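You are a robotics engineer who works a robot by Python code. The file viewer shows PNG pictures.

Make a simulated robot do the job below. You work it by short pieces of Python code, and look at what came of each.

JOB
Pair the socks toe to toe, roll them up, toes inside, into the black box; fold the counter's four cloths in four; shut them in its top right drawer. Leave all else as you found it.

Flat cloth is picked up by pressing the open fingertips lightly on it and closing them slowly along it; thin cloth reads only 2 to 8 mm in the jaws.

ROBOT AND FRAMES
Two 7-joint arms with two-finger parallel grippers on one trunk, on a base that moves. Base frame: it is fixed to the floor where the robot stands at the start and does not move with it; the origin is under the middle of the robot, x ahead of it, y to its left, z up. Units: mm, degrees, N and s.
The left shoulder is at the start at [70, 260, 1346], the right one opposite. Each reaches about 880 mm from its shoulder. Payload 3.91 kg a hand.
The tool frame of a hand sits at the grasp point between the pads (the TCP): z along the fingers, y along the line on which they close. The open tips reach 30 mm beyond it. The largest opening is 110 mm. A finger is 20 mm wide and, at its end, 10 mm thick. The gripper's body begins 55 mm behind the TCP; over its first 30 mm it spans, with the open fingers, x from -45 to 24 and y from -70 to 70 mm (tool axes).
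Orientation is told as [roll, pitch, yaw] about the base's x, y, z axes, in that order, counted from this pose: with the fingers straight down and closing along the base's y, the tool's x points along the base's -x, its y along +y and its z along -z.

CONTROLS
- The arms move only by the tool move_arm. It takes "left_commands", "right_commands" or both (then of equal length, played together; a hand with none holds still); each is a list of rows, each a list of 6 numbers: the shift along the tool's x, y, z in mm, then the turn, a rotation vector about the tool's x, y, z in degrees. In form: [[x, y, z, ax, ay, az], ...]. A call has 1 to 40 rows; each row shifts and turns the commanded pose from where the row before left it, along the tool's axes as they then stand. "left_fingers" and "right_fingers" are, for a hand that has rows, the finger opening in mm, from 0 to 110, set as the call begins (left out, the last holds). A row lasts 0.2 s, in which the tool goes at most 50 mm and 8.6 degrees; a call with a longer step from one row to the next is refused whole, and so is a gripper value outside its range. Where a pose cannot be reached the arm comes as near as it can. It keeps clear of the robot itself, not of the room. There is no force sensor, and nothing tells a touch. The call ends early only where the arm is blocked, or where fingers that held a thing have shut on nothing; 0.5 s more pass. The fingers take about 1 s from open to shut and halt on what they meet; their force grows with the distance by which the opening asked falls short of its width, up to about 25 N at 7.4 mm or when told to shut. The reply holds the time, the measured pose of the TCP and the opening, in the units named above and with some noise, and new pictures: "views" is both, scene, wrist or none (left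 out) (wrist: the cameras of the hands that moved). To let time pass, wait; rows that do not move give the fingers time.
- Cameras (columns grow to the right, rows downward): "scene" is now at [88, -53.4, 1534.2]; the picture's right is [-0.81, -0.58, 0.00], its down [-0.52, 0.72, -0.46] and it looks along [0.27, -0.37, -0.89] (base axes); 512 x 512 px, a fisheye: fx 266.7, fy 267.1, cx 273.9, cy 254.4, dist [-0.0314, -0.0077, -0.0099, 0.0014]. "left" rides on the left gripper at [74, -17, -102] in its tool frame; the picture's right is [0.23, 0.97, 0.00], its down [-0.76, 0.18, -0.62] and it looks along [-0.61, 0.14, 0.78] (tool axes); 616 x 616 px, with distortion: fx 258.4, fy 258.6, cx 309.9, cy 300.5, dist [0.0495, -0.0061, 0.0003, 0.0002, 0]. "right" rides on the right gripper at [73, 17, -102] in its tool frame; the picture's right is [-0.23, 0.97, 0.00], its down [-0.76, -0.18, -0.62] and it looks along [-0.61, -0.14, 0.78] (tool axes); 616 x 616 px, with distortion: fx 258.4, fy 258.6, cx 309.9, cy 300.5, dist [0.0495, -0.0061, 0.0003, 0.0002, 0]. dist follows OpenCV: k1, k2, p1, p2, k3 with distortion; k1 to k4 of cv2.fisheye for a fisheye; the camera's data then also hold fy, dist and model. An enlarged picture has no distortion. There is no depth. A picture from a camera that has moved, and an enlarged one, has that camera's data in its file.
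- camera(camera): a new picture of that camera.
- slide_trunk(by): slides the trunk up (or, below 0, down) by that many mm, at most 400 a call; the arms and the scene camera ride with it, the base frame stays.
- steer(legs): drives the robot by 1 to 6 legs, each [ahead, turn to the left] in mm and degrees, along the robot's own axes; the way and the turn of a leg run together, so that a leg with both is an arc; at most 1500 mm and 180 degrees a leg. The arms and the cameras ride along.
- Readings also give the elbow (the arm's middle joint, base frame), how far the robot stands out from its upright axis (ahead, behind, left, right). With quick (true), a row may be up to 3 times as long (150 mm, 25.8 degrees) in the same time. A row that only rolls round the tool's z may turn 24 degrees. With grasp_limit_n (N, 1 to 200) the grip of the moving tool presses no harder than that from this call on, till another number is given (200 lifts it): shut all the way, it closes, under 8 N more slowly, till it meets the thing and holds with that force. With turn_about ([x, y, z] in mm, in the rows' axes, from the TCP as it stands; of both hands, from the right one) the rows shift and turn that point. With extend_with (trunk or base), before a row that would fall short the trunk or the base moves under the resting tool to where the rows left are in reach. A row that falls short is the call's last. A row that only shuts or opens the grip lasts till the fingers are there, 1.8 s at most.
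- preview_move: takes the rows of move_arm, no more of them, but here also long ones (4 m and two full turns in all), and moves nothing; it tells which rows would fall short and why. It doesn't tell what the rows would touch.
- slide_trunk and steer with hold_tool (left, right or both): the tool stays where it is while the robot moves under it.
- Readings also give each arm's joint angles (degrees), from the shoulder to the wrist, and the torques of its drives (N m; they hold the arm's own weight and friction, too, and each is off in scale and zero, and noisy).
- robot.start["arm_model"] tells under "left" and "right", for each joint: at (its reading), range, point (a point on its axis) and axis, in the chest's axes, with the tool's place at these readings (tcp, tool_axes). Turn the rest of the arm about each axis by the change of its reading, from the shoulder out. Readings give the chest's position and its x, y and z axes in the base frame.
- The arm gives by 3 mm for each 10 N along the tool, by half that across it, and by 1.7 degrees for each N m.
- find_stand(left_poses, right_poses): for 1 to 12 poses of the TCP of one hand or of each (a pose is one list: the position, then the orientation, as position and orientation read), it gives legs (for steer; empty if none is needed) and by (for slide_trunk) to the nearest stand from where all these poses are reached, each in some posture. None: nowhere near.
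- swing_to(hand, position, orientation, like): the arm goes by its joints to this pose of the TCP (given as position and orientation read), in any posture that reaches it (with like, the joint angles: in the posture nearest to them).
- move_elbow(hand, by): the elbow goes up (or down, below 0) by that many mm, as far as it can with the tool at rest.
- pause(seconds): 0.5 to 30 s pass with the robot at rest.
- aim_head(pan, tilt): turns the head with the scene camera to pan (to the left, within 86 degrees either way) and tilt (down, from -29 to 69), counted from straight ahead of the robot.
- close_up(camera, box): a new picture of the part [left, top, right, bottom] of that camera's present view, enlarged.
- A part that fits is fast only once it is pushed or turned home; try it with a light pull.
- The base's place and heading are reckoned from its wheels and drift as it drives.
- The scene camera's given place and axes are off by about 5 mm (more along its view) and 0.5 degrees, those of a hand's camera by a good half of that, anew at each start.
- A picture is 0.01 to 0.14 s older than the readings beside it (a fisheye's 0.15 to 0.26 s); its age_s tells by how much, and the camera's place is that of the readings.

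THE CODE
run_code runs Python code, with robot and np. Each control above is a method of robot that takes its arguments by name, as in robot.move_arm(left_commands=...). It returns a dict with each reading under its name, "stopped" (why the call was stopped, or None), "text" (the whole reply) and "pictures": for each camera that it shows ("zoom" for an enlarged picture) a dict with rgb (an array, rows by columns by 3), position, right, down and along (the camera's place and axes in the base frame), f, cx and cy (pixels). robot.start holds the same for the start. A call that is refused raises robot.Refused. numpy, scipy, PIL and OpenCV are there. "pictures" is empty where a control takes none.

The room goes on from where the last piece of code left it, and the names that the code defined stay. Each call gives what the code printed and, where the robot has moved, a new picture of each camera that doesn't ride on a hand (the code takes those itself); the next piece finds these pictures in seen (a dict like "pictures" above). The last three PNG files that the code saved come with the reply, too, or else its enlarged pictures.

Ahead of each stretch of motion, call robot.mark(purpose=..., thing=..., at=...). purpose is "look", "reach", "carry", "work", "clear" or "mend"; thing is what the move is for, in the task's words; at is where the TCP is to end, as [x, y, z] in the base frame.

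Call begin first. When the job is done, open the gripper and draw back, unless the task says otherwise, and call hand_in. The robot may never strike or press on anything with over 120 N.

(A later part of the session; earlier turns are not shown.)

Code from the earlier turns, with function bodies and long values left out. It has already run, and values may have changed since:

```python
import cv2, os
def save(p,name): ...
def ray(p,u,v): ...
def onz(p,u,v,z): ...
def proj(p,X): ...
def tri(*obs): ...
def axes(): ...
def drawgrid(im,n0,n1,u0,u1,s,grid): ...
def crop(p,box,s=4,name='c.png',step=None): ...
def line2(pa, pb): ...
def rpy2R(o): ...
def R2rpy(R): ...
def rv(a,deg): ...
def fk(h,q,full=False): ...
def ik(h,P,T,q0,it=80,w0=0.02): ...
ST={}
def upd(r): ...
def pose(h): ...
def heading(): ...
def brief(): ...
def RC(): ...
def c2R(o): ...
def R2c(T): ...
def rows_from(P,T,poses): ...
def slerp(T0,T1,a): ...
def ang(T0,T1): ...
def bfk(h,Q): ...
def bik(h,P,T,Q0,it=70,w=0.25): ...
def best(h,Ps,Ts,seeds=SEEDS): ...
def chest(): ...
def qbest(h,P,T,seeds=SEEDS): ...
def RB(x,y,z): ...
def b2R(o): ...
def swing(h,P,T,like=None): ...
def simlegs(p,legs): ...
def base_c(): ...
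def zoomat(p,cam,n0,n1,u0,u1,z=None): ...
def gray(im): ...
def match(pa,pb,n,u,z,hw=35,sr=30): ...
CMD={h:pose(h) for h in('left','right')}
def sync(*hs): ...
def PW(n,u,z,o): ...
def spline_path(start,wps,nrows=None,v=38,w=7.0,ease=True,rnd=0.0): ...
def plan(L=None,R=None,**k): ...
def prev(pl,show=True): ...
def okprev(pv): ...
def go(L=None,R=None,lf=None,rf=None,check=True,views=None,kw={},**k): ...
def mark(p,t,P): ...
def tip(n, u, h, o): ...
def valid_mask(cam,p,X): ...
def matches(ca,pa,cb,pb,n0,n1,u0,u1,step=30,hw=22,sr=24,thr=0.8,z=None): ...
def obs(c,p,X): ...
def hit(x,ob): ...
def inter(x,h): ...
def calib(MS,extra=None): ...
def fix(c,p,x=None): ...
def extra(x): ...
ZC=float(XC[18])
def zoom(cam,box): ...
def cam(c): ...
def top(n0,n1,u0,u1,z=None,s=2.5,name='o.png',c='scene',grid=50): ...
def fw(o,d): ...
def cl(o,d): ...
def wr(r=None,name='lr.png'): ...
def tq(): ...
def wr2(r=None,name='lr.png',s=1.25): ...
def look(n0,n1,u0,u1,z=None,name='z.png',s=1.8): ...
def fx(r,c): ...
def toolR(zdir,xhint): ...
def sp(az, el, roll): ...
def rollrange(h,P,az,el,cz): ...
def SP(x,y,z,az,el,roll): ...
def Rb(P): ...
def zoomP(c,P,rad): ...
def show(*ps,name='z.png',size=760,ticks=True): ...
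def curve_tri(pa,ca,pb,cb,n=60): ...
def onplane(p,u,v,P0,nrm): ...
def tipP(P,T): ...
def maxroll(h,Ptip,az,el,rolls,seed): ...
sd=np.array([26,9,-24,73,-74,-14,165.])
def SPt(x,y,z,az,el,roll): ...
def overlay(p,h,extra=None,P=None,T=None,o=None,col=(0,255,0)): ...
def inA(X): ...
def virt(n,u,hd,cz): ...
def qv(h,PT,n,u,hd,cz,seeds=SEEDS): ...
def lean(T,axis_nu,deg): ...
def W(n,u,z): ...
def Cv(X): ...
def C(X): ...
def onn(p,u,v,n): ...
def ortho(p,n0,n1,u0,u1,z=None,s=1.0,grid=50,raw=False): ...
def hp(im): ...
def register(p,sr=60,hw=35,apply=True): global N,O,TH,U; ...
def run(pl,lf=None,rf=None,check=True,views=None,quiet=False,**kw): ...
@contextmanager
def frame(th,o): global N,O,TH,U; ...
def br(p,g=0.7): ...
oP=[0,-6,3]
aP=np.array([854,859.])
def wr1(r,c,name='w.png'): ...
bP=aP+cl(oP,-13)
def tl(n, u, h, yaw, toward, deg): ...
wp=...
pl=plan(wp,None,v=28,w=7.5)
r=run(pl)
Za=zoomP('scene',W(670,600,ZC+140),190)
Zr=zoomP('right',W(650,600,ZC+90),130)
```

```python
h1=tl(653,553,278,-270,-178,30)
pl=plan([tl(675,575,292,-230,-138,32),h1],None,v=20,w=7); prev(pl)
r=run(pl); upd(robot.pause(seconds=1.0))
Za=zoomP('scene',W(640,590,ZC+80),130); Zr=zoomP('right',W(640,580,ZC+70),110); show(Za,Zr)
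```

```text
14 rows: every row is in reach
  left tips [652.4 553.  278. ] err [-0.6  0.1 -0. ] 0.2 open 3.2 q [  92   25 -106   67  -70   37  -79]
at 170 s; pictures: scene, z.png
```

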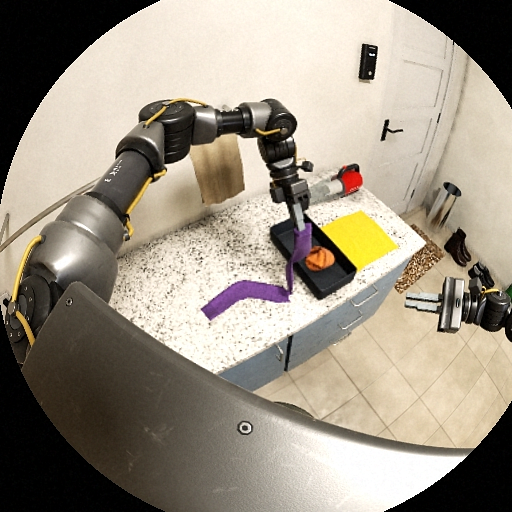

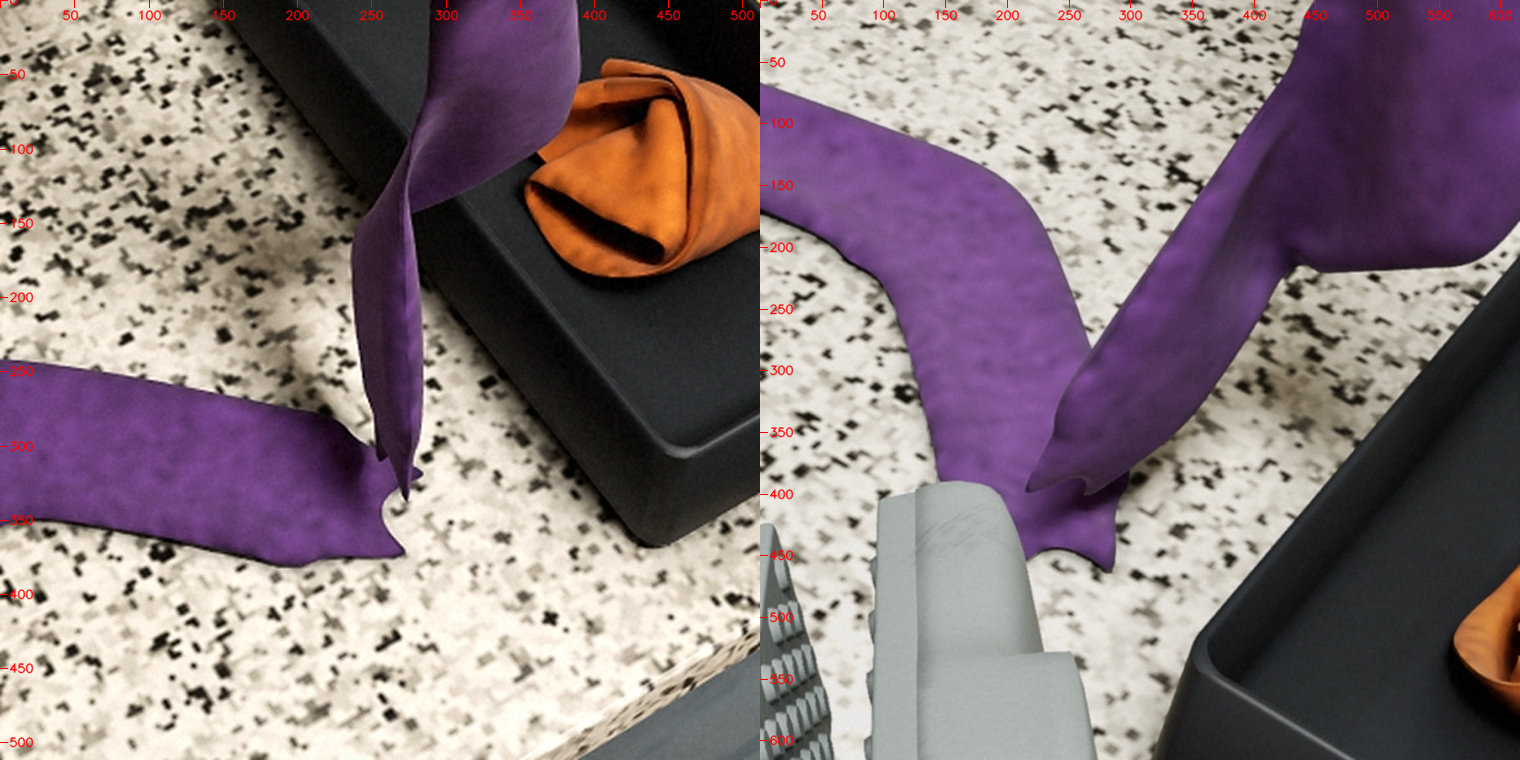

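```python
tp=[]
for k,a,b in [('tip1',(274,336),(216,398)),('tip2',(256,309),(265,400))]:
    X,e=tri((Za,*a),(Zr,*b)); tp.append(C(X)-[0,0,ZC]); print(k,tp[-1],e)
mid=(tp[0]+tp[1])/2; dn=np.array([621,584])-mid[:2]; print(dn)
n0,u0=np.array([653,553])+dn+[-1,-5]
hz=278-tp[1][2]+3
wp=[tl(n0,u0,hz,-270,-178,30),tl(n0+6,u0+22,hz-14,-268,-175,30),tl(n0+17,u0+62,hz-52,-258,-160,28),tl(n0+30,u0+112,hz-103,-240,-140,24)]
r=go(wp,None,v=14,w=4)
Za=zoomP('scene',W(670,660,ZC+50),150); Zr=zoomP('right',W(670,640,ZC+60),130); show(Za,Zr)
```

```text
tip1 [610.3 595.   38.6] [1.5, 1.5]
tip2 [637.9 587.5  20.3] [0.9, 0.9]
[-3.1 -7.2]
  left tips [678.5 652.8 157.4] err [-0.4  0.1 -0.4] 0.2 open 3.2 q [ 74  49 -96  98 -53   2 -49]
at 174 s; pictures: scene, z.png
```

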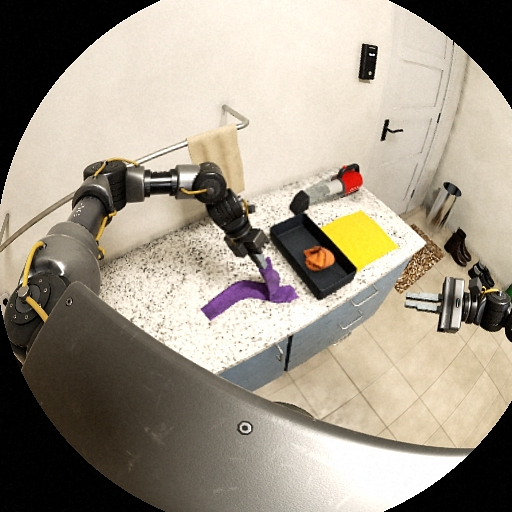

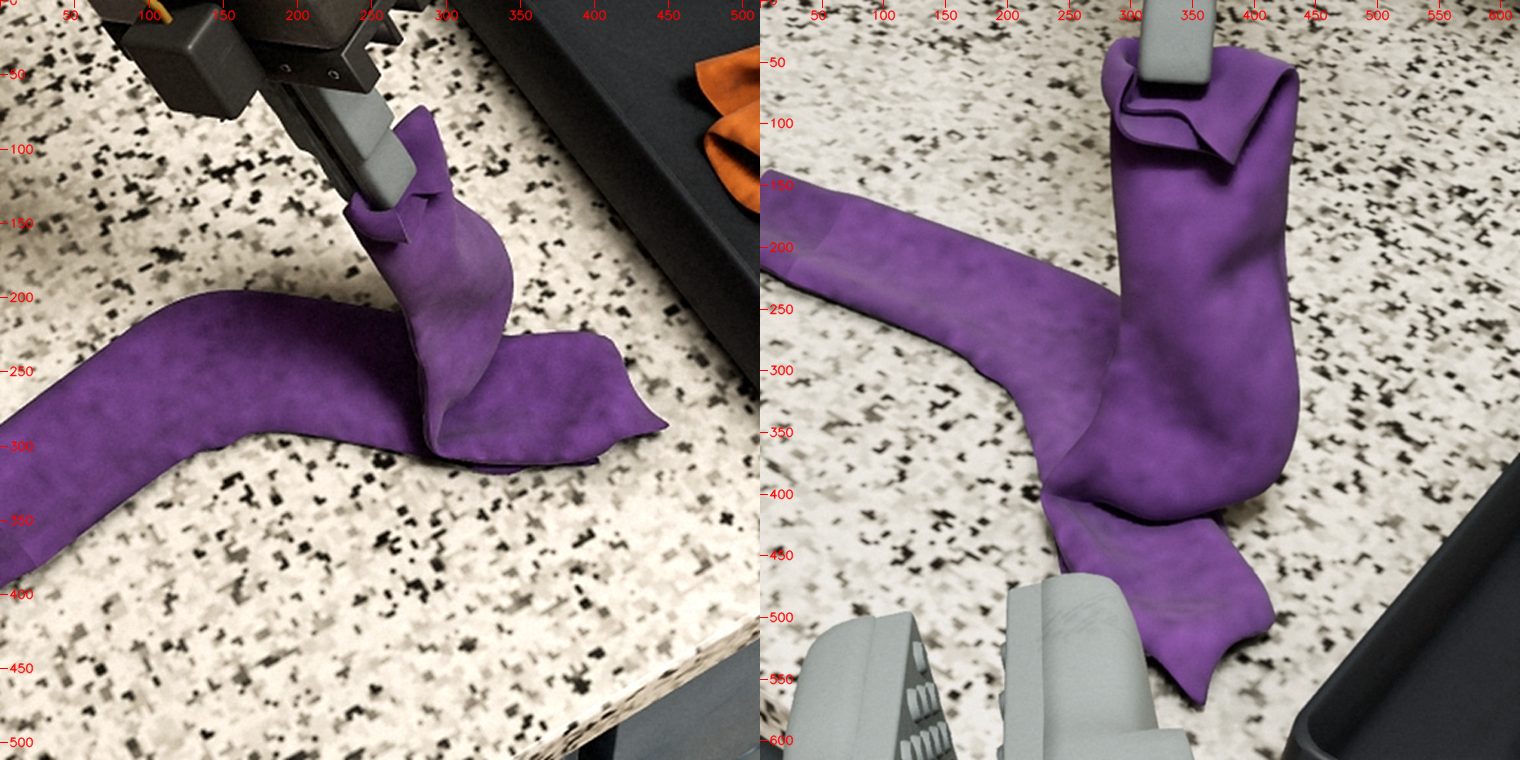

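```python
wp=[tl(695,705,125,-218,-120,20),tl(708,760,78,-198,-100,16),tl(715,802,36,-189,-95,14),tl(718,826,14,-187,-95,12)]
r=go(wp,None,v=16,w=5)
Za=top(560,820,540,900,ZC+6,2.4); Zr=zoomP('right',W(700,720,ZC+20),170); show(Zr,zoomP('left',W(715,810,ZC+10),80))
```

```text
left tips [717.2 827.   13.5] err [-0.8  1.1 -0.6] 0.3 open 3.2 q [ 50  61 -99 103 -35 -25 -14]
at 178 s; pictures: scene, o.png, z.png
```

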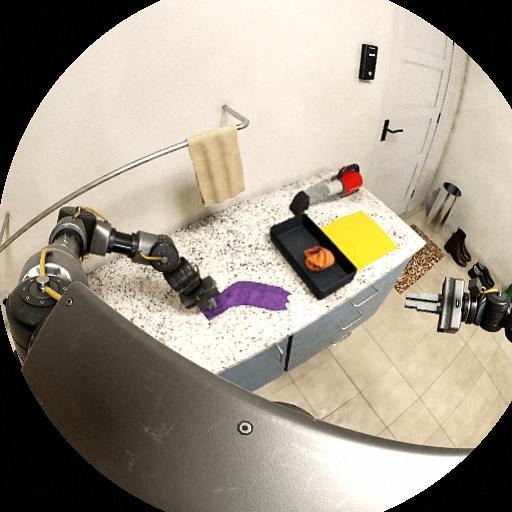

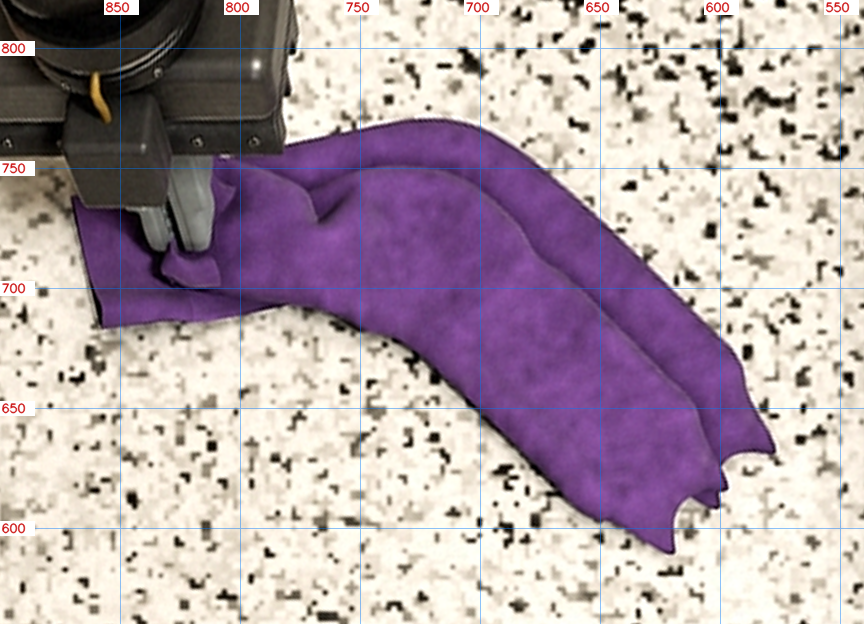

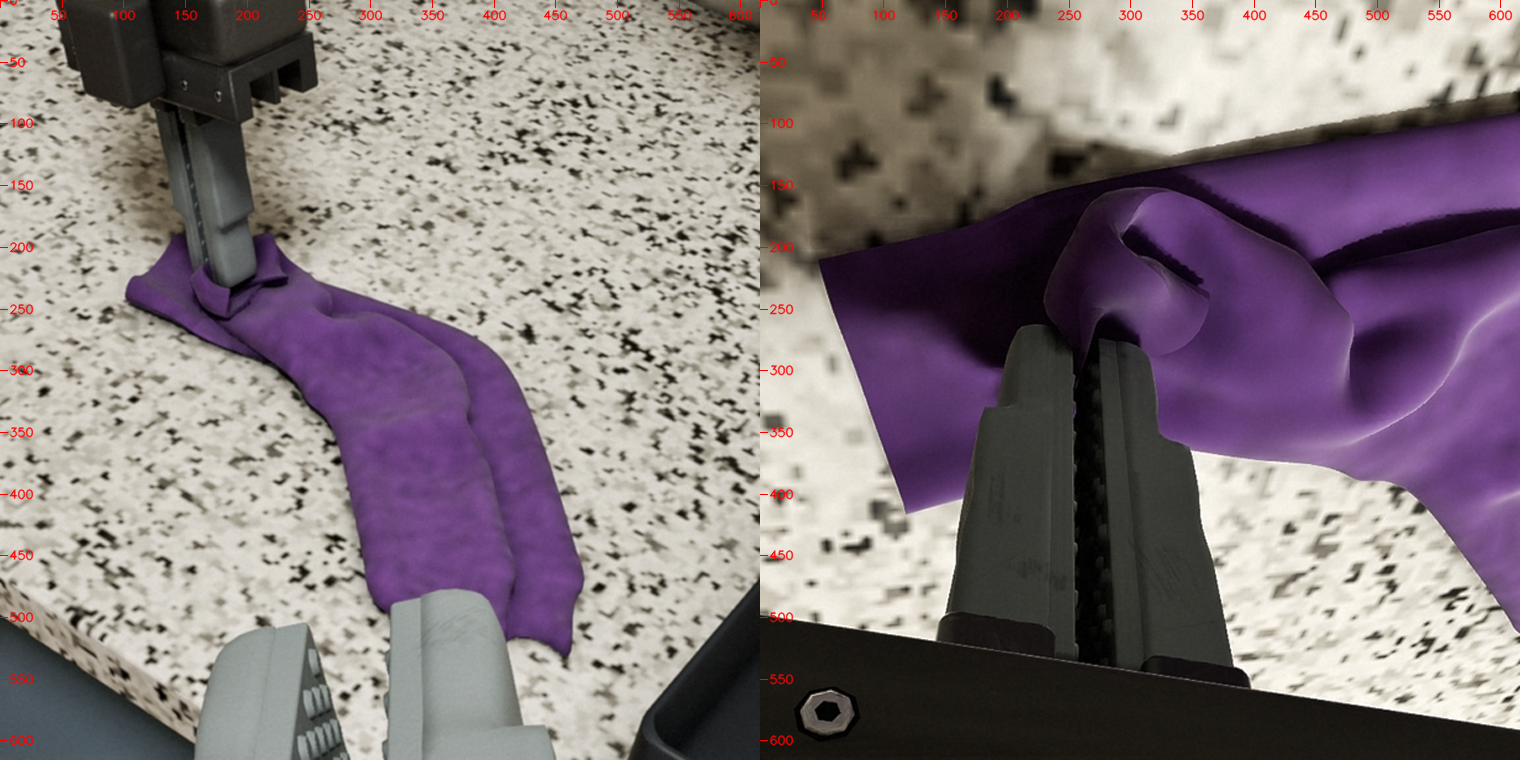

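```python
def minroll(h,Ptip,az,el,rolls,seed):
    c,A=chest(); Ts=[SP(0,0,0,az,el,r)[1] for r in rolls]
    Q,mg,_=bik(h,np.array([A.T@(Ptip-30*T[:,2]-c) for T in Ts]),np.array([A.T@T for T in Ts]),np.tile(seed,(len(rolls),1)))
    return [r for r,m in zip(rolls,mg) if m>=0][0] if (mg>=0).any() else None
sd2=np.array([79,30,-124,105,11,10,-165.])
for P in [(520,60),(540,100),(540,130),(500,140),(580,80)]:
    print(P,C(RB(*P,0))[:2],[(az,maxroll('right',RB(*P,1030),az,5,list(range(300,361,3)),sd),minroll('right',RB(*P,1110),az,-10,list(range(-90,-20,3)),sd2)) for az in(70,80,90)])
```

```text
(520, 60) [529.6 530.8] [(70, 360, -60), (80, 357, -66), (90, 345, -72)]
(540, 100) [574.  536.5] [(70, 360, -69), (80, 351, -75), (90, 360, -81)]
(540, 130) [598.9 553.3] [(70, 360, -72), (80, 360, -78), (90, 360, -87)]
(500, 140) [584.9 592. ] [(70, 360, -66), (80, 360, -69), (90, 360, -75)]
(580, 80) [579.7 492.2] [(70, 360, -75), (80, 360, -84), (90, 339, -90)]
at 178 s; pictures: none, as the robot has not moved
```

```python
r=go(tl(719,816,11,-187,-95,5),None,nrows=2)
mark("reach","cuffs of the purple pair",W(717,826,ZC+30))
r=go(tl(718,820,19,-187,-95,3),None,lf=60,nrows=2)
r=go([tl(716,824,14,-187,-95,2),tl(716,824,1.2,-187,-95,2)],None,v=6,views='wrist'); wr1(r,'left')
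Za=top(560,820,540,900,ZC+6,2.4)
```

```text
left tips [718.9 816.7  10.9] err [-0.2  0.7 -0.1] 0.1 open 3.2 q [ 54  55 -99  99 -47 -25  -7]
  left tips [717.9 820.7  18.6] err [-0.1  0.7 -0.4] 0.1 open 60.0 q [ 55  55 -99 100 -51 -25  -4]
  left tips [715.6 823.9   3.2] err [-0.4 -0.1  2. ] 0.2 open 60.0 q [  55   54 -102   97  -49  -24   -5]
at 181 s; pictures: scene, w.png, o.png
```

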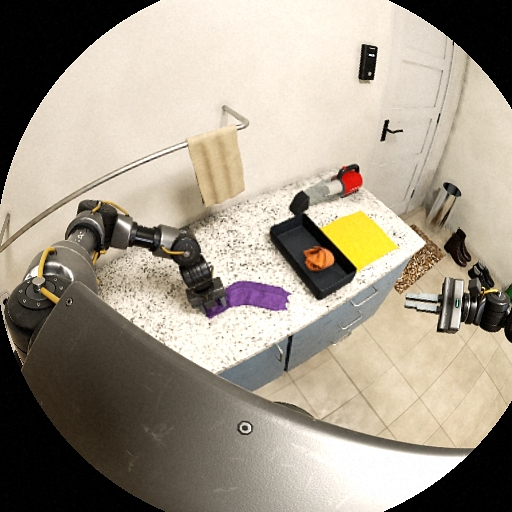

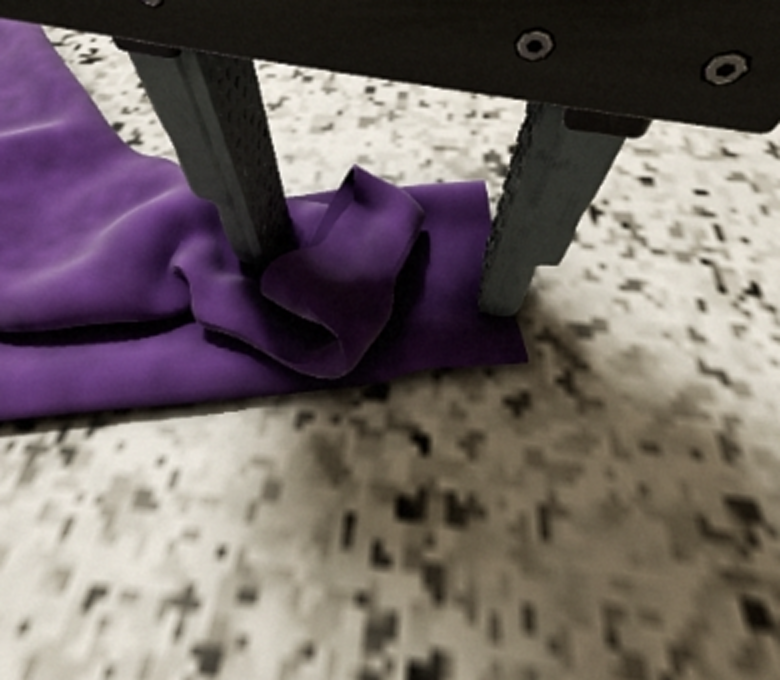

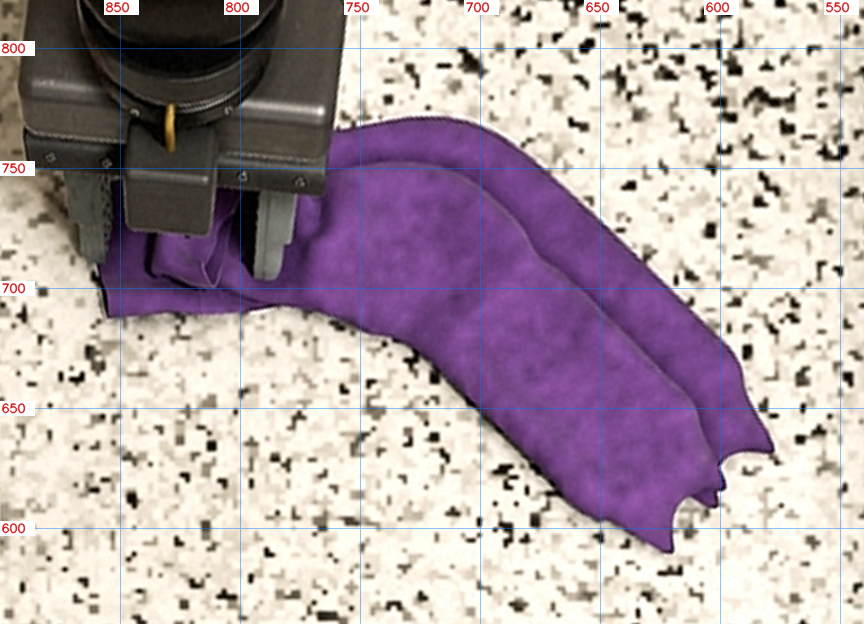

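```python
r=go(tl(713.5,803,1.6,-187,-95,2),None,lf=0,nrows=6,ease=False,kw=dict(grasp_limit_n=7.5))
r=go(tl(713.5,803,2.5,-187,-95,2),None,lf=0,nrows=3,ease=False,views='wrist',kw=dict(grasp_limit_n=20)); wr1(r,'left')
hp_=C(RB(540,95,0))
wp=[tl(708,780,70,-185,-100,8),tl(690,735,165,-170,-110,20),tl(655,660,265,-125,-125,32),tl(610,580,355,-75,-140,42),tl(hp_[0],hp_[1],405,-41,-146,46)]
wA=[SPt(480,-110,1140,90,-15,70),SPt(500,-70,1100,90,-8,160),SPt(520,-30,1060,90,0,250),SPt(535,0,1030,90,5,338)]
pl=plan(wp,wA,nrows=40,ease=False); 
print([round(ang(a[1],b[1]),1) for a,b in zip(pl['right'],pl['right'][1:])][:3])
```

```text
left tips [712.6 802.8   3.2] err [-1.1 -0.1  1.6] 0.4 open 39.2 q [  56   51 -101   95  -51  -24   -3]
  left tips [712.5 802.5   3.9] err [-1.2 -0.4  1.4] 0.6 open 6.4 q [  56   51 -101   96  -51  -25   -3]
[np.float64(8.9), np.float64(8.9), np.float64(8.9)]
at 184 s; pictures: scene, w.png
```

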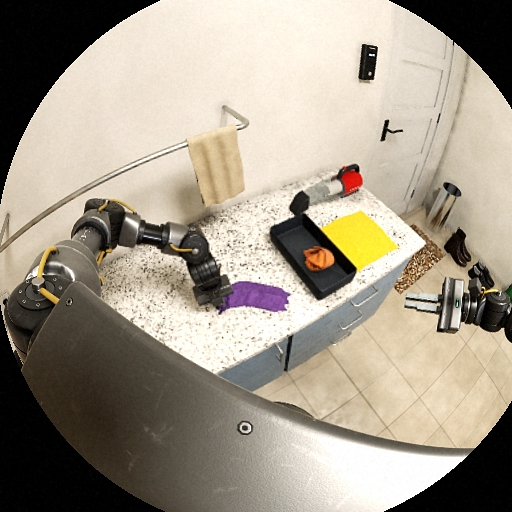

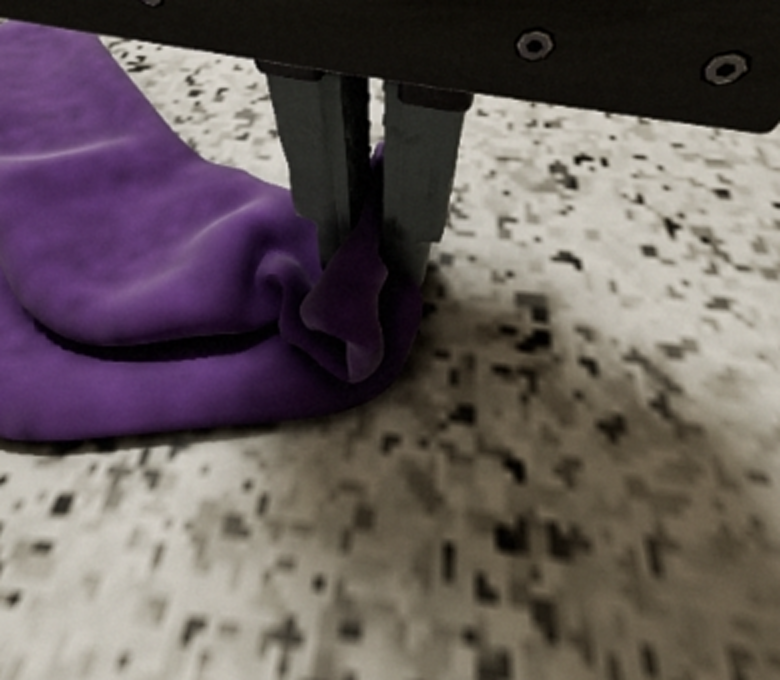

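```python
mark("work","purple pair: hang it for rolling",wp[-1])
r=go([wp[0],tl(700,760,110,-180,-105,13)],[wA[0]],v=20,w=7.5,views='both')
Za=zoomP('scene',W(690,720,ZC+40),160); show(Za,zoomP('left',W(700,750,ZC+70),110))
```

```text
left tips [699.1 760.6 109.3] err [-1.   0.6 -0.7] 0.2 open 5.6 q [ 62  59 -93 112 -55 -23  10]
  right tips [367.1 469.9 299.9] err [0.8 0.7 0.5] 0.2 open 7.2 q [  75   51 -110  104    0   31  -50]
at 190 s; pictures: scene, z.png
```

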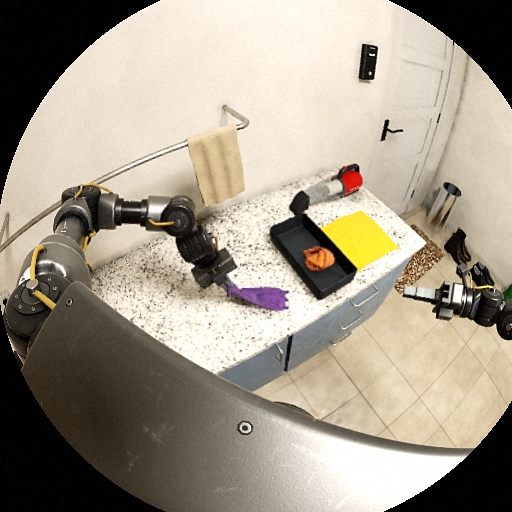

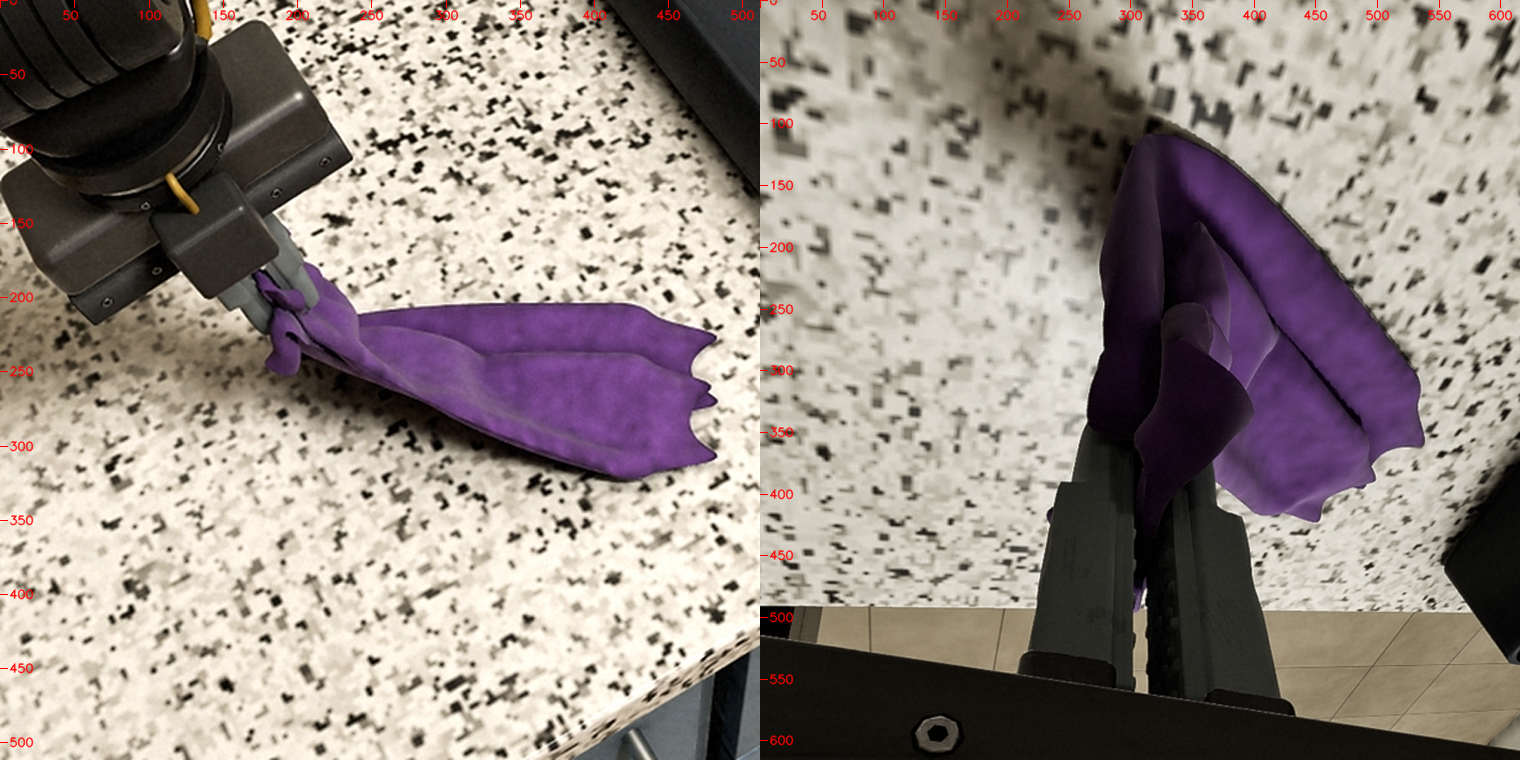

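```python
pl=plan([tl(685,725,175,-168,-112,22)]+wp[2:],wA[1:],v=28,w=8.2,ease=False); prev(pl)
r=run(pl,rf=70); upd(robot.pause(seconds=1.0))
Za=zoomP('scene',RB(540,110,1110),190); Zr=cam('right'); show(Za,Zr)
```

```text
33 rows: every row is in reach
  left tips [568.9 533.9 404.1] err [-1.   0.2 -0.9] 0.3 open 5.6 q [ 81  39 -68 100 -66  18 170]
  right tips [489.  485.1 189.7] err [0.8 0.1 0.4] 0.1 open 69.6 q [ 41  14 -50  45 -61  49 160]
at 199 s; pictures: scene, z.png
```

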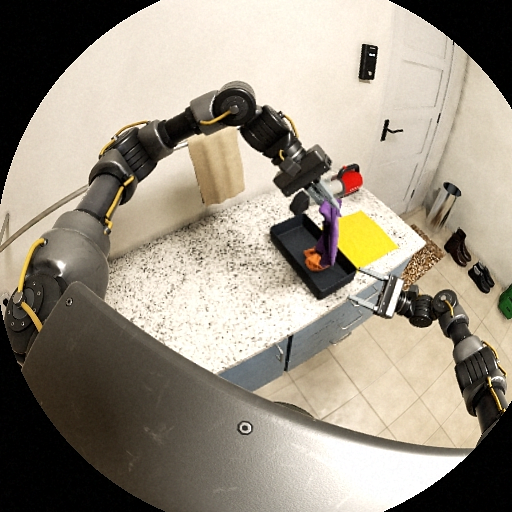

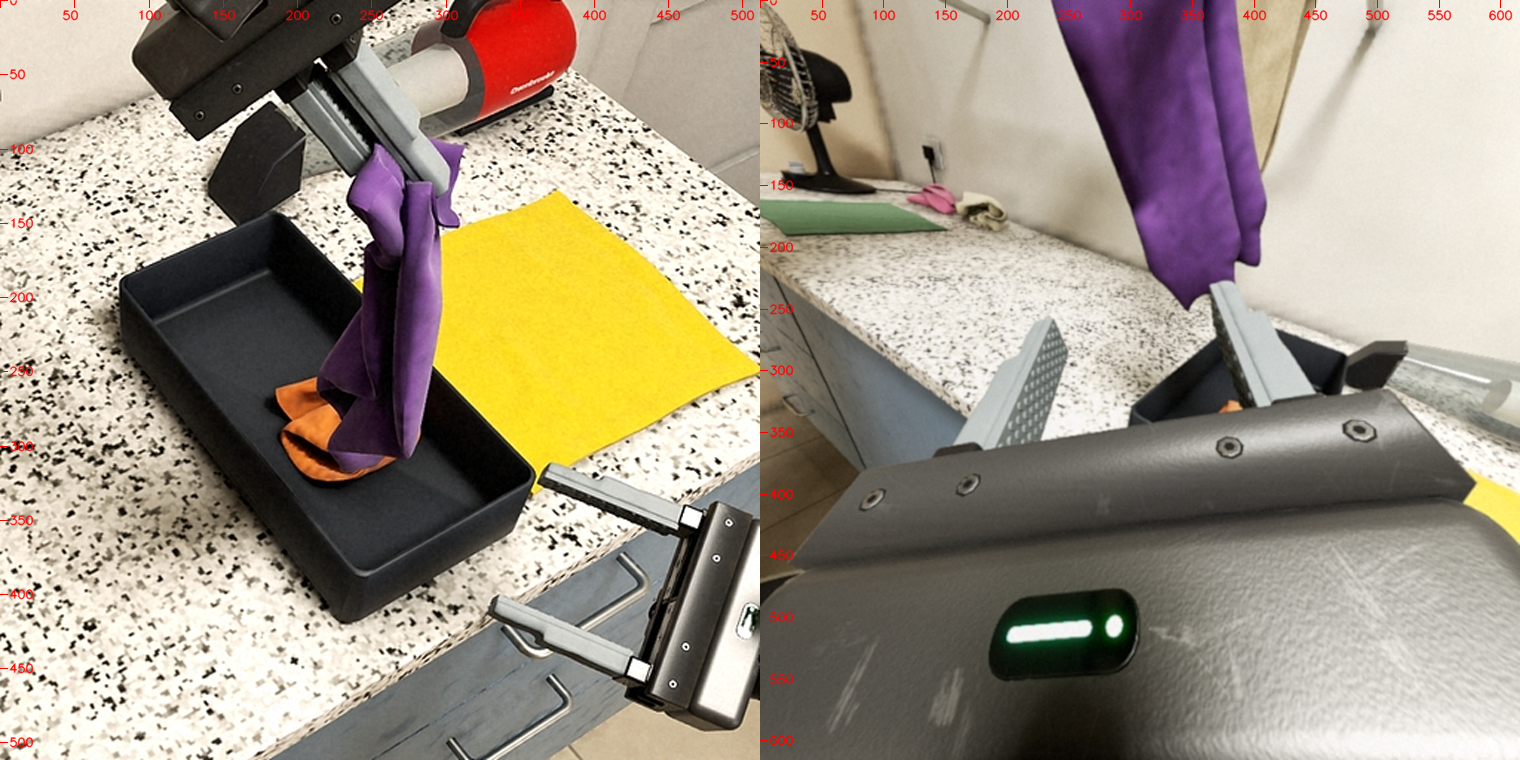

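```python
Za=zoomP('scene',RB(560,100,1040),80); Zr=zoomP('right',RB(570,100,1030),70); show(Za,Zr)
Pp=CMD['left'][0]+30*CMD['left'][1][:,2]; pp=C(Pp)
for yaw in (0,20,34):
  for tw,dg in [(-146,46),(-110,46),(-80,50),(-56,55),(-30,55)]:
    g=tl(pp[0],pp[1],pp[2]-ZC,yaw,tw,dg); pv=prev(plan(g,None),False); print(yaw,tw,dg,pv['text'][:110])
```

```text
0 -146 46 left hand would fall short: row 2, 3, 4, 5, 6, 7 (row 2: joint 5, 7 at its end (1 is at the shoulder); short b
0 -110 46 left hand would fall short: row 2, 3, 4, 5, 6, 7 (row 2: joint 5, 7 at its end (1 is at the shoulder); short b
0 -80 50 left hand would fall short: row 2, 3, 4, 5, 6, 7, 8, 9 (row 2: joint 5, 7 at its end (1 is at the shoulder); s
0 -56 55 left hand would fall short: row 3, 4, 5, 6, 7, 8, 9, 10, 11, 12 (row 3: joint 5, 7 at its end (1 is at the sho
0 -30 55 left hand would fall short: row 3, 4, 5, 6, 7, 8, 9, 10, 11, 12, 13, 14 (row 3: joint 5, 7 at its end (1 is at
20 -146 46 left hand would fall short: row 3, 4, 5, 6, 7, 8, 9, 10, 11 (row 3: joint 5, 7 at its end (1 is at the shoulde
20 -110 46 left hand would fall short: row 2, 3, 4, 5, 6, 7, 8, 9, 10 (row 2: joint 5, 7 at its end (1 is at the shoulder
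20 -80 50 left hand would fall short: row 2, 3, 4, 5, 6, 7, 8, 9, 10, 11 (row 2: joint 5, 7 at its end (1 is at the shou
20 -56 55 left hand would fall short: row 2, 3, 4, 5, 6, 7, 8, 9, 10, 11, 12, 13 (row 2: joint 5, 7 at its end (1 is at 
20 -30 55 left hand would fall short: row 2, 3, 4, 5, 6, 7, 8, 9, 10, 11, 12, 13, 14, 15 (row 2: joint 5, 7 at its end (
34 -146 46 left hand would fall short: row 3, 4, 5, 6, 7, 8, 9, 10, 11, 12, 13 (row 3: joint 5, 7 at its end (1 is at the
34 -110 46 left hand would fall short: row 2, 3, 4, 5, 6, 7, 8, 9, 10, 11, 12 (row 2: joint 5, 7 at its end (1 is at the 
34 -80 50 left hand would fall short: row 2, 3, 4, 5, 6, 7, 8, 9, 10, 11, 12 (row 2: joint 5, 7 at its end (1 is at the 
34 -56 55 left hand would fall short: row 2, 3, 4, 5, 6, 7, 8, 9, 10, 11, 12, 13, 14 (row 2: joint 5, 7 at its end (1 is
34 -30 55 left hand would fall short: row 2, 3, 4, 5, 6, 7, 8, 9, 10, 11, 12, 13, 14, 15, 16 (row 2: joint 5, 7 at its e
at 199 s; pictures: scene, z.png
```

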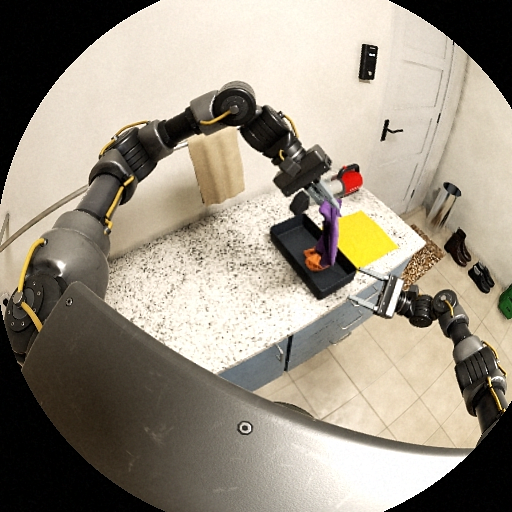

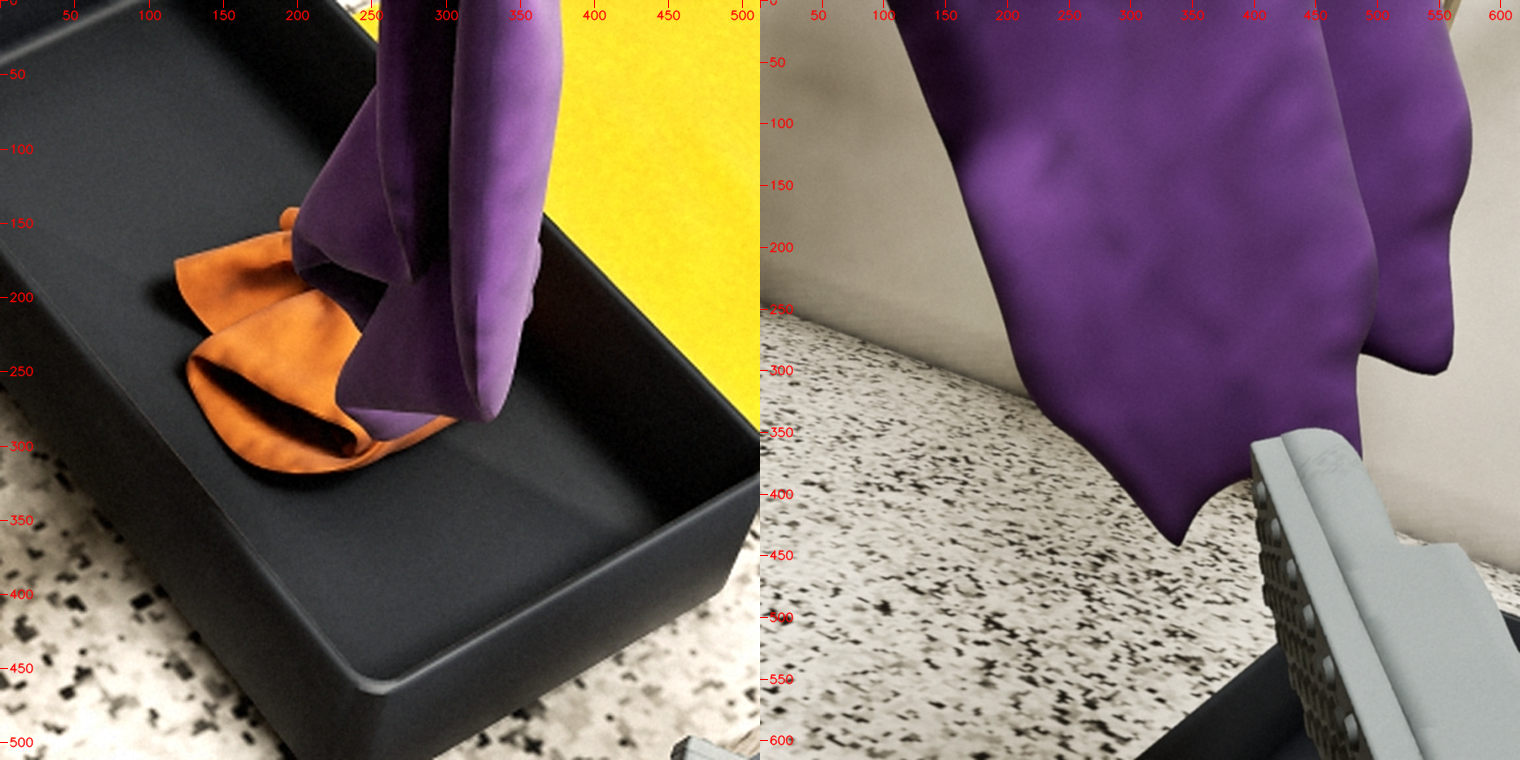

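```python
hp_=C(RB(540,90,0))
wp=[tl(hp_[0],hp_[1],402,y,tw,dg) for y,tw,dg in[(-115,-142,42),(-190,-135,40),(-262,-128,40),(-332,-120,40)]]
pl=plan(wp,None,w=8.4,ease=False); prev(pl)
r=run(pl); upd(robot.pause(seconds=1.0))
Za=zoomP('scene',RB(540,110,1100),150); Zr=cam('right'); show(Za,Zr)
```

```text
36 rows: every row is in reach
  left tips [565.3 531.  400.9] err [-0.4 -0.  -1. ] 0.2 open 5.6 q [ 102   40  -98  116  -46   -2 -108]
at 209 s; pictures: scene, z.png
```

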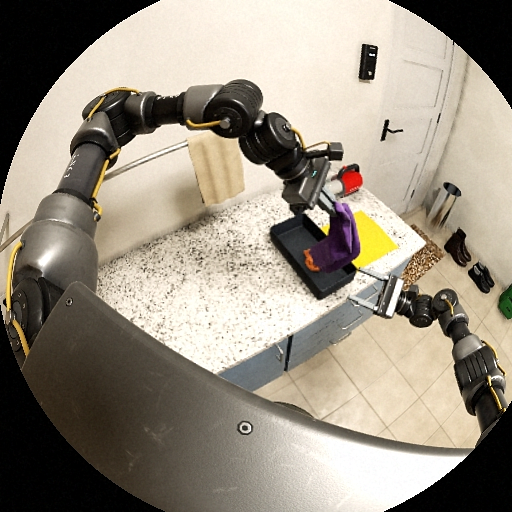

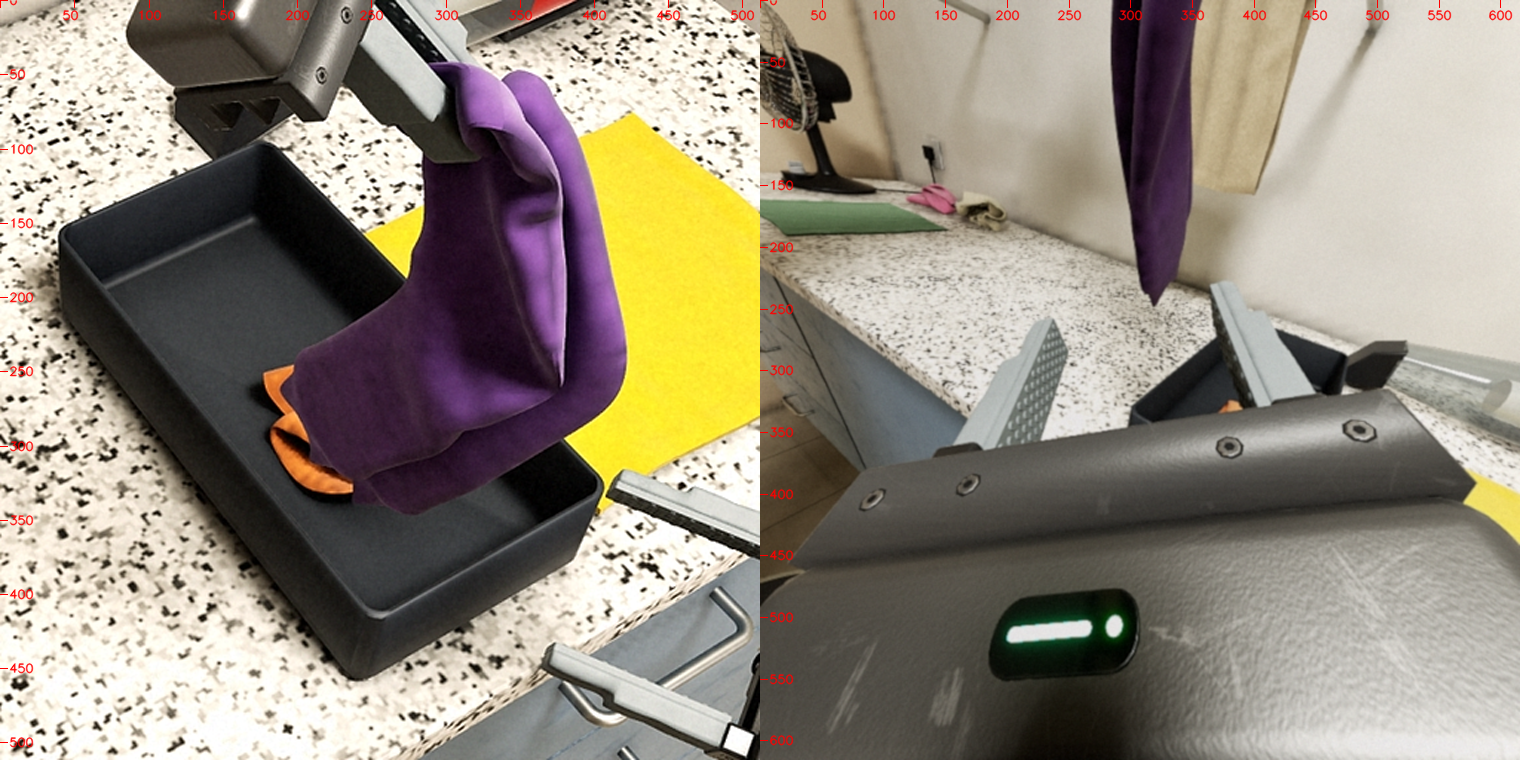

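```python
Za=zoomP('scene',RB(540,125,1040),85); Zr=zoomP('right',RB(540,125,1030),60); show(br(Za,.7),br(Zr,.6))
def vortho(p,x,y0,y1,z0,z1,s=3,grid=20):
    yy,zz=np.meshgrid(np.arange(y1,y0,-1/s),np.arange(z1,z0,-1/s)); o=RB(x,0,0); ey=RB(0,1,0)-RB(0,0,0)
    X=o+yy[...,None]*ey+zz[...,None]*np.array([0,0,1.]); q=np.nan_to_num(proj(p,X),nan=-10).astype(np.float32)
    return drawgrid(cv2.remap(p['rgb'],q[...,0],q[...,1],cv2.INTER_CUBIC),z0,z1,y0,y1,s,grid)
```

```text
at 209 s; pictures: z.png
```

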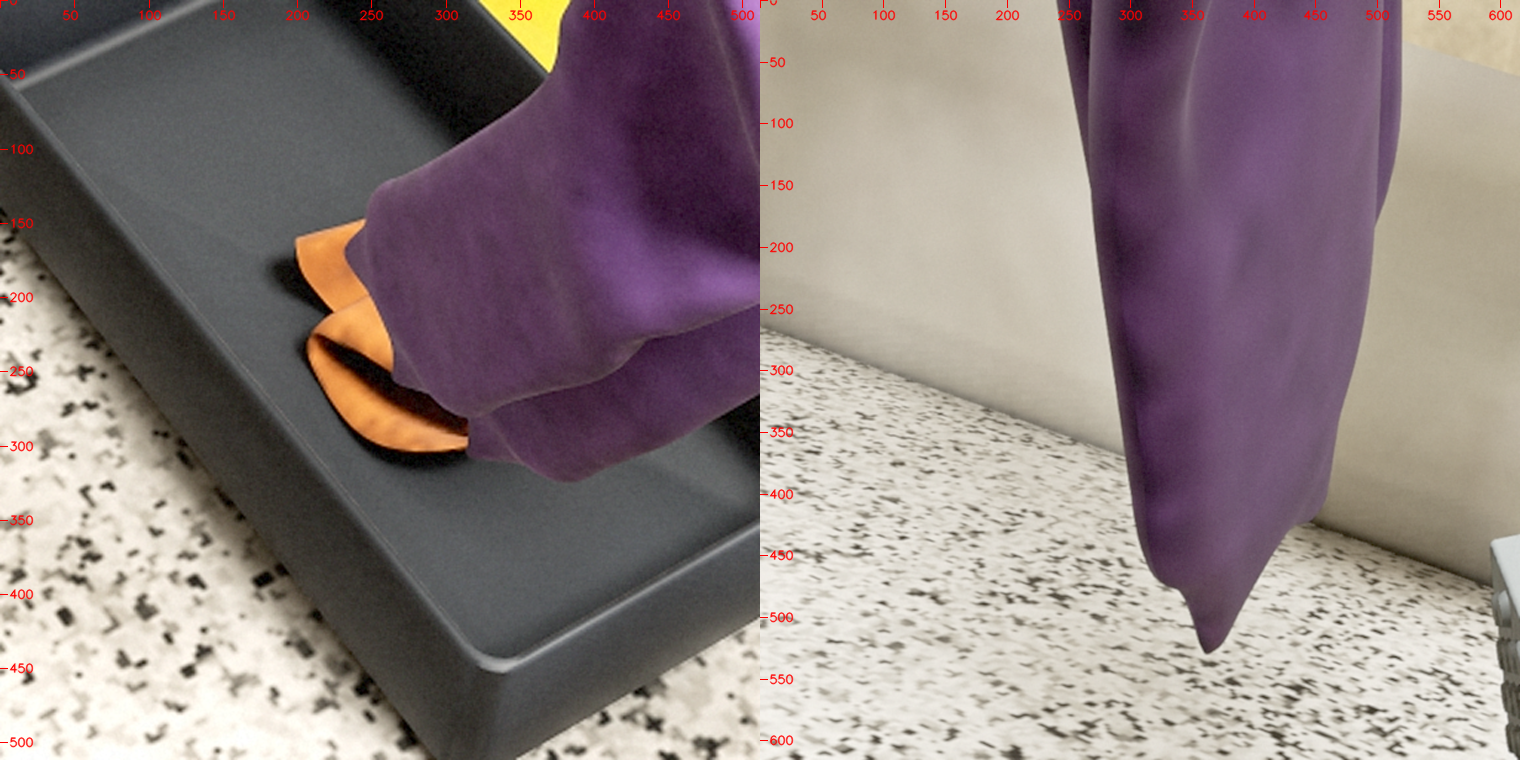

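```python
X,e=tri((Za,315,307),(Zr,367,528)); print('far sock outer tip',Rb(X),e)
for X,e in curve_tri(Za,[(380,323),(440,305),(505,270)],Zr,[(367,528),(345,478),(312,445),(295,330),(270,170),(262,0)]): print('sole',Rb(X),e)
for X,e in curve_tri(Za,[(232,172),(255,125),(300,103),(365,60)],Zr,[(367,528),(425,428),(457,405),(470,325),(495,200),(505,0)]): print('inner',Rb(X),e)
Zb=zoomP('scene',RB(540,110,1090),130)
x0=Rb(tri((Za,315,307),(Zr,367,528))[0])[0]
save(np.hstack([vortho(br(Zb),x,20,220,970,1250,2.8) for x in (x0-8,x0+5)]),'v.png')
```

```text
far sock outer tip [556.7 101.3 997.4] [1.1, 1.1]
sole [ 537.8   74.3 1031.1] 0.0
sole [ 527.4   55.7 1068.6] 0.0
sole [ 529.8   39.  1086.8] 6.0
inner [ 574.1  146.6 1040.6] 0.0
inner [ 567.6  139.5 1080.1] 0.0
inner [ 569.3  126.5 1089.2] 5.7
inner [ 575.7  110.5 1097.3] 17.3
at 209 s; pictures: v.png
```

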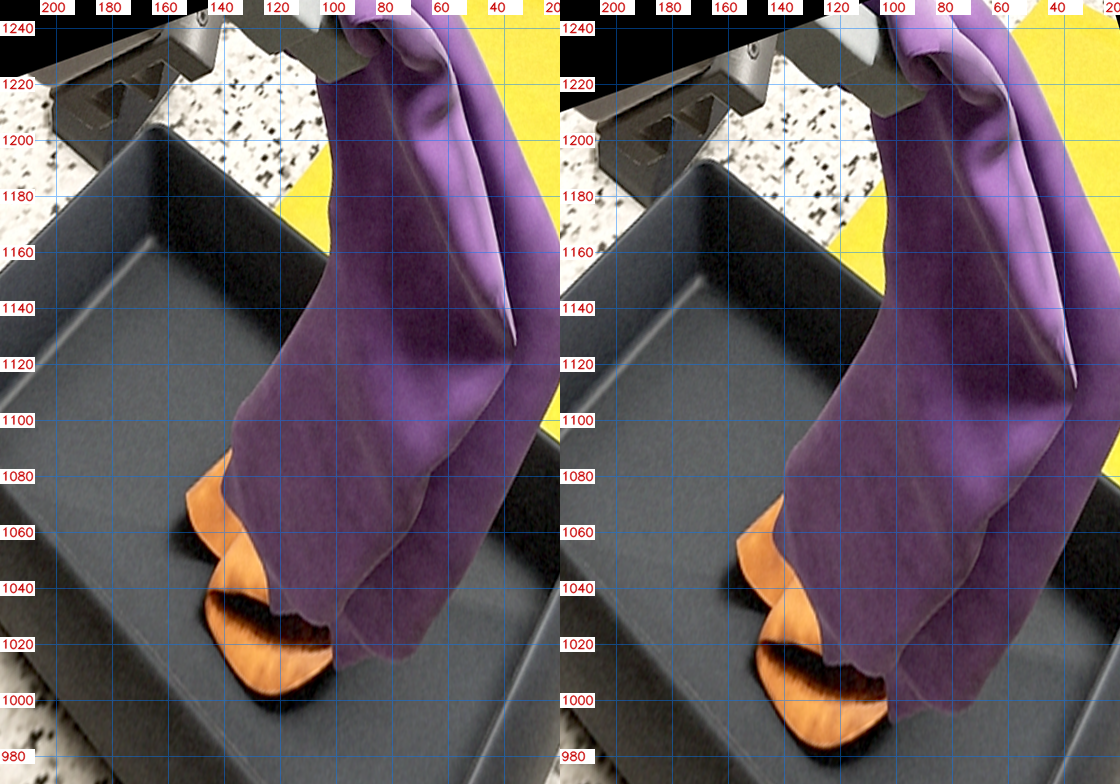

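```python
def portho(p,P0,az,a0,a1,z0,z1,s=3,grid=20,off=0):
    e=rv([0,0,1],heading()+az)@np.array([1,0,0.]); nr=np.array([e[1],-e[0],0])
    aa,zz=np.meshgrid(np.arange(a1,a0,-1/s),np.arange(z1,z0,-1/s))
    X=np.array([P0[0],P0[1],0])+nr*off+aa[...,None]*e+zz[...,None]*np.array([0,0,1.]); q=np.nan_to_num(proj(p,X),nan=-10).astype(np.float32)
    return drawgrid(cv2.remap(p['rgb'],q[...,0],q[...,1],cv2.INTER_CUBIC),z0,z1,a0,a1,s,grid)
X0=tri((Za,315,307),(Zr,367,528))[0]
save(np.hstack([portho(br(Zb),X0,66,-100,80,970,1180,3.2,off=-3),portho(br(Zb),X0,66,-100,80,970,1180,3.2,off=-10),portho(br(zoomP('right',RB(550,100,1060),90)),X0,66,-100,80,970,1180,3.2,off=0)]),'v.png')
```

```text
at 209 s; pictures: v.png
```

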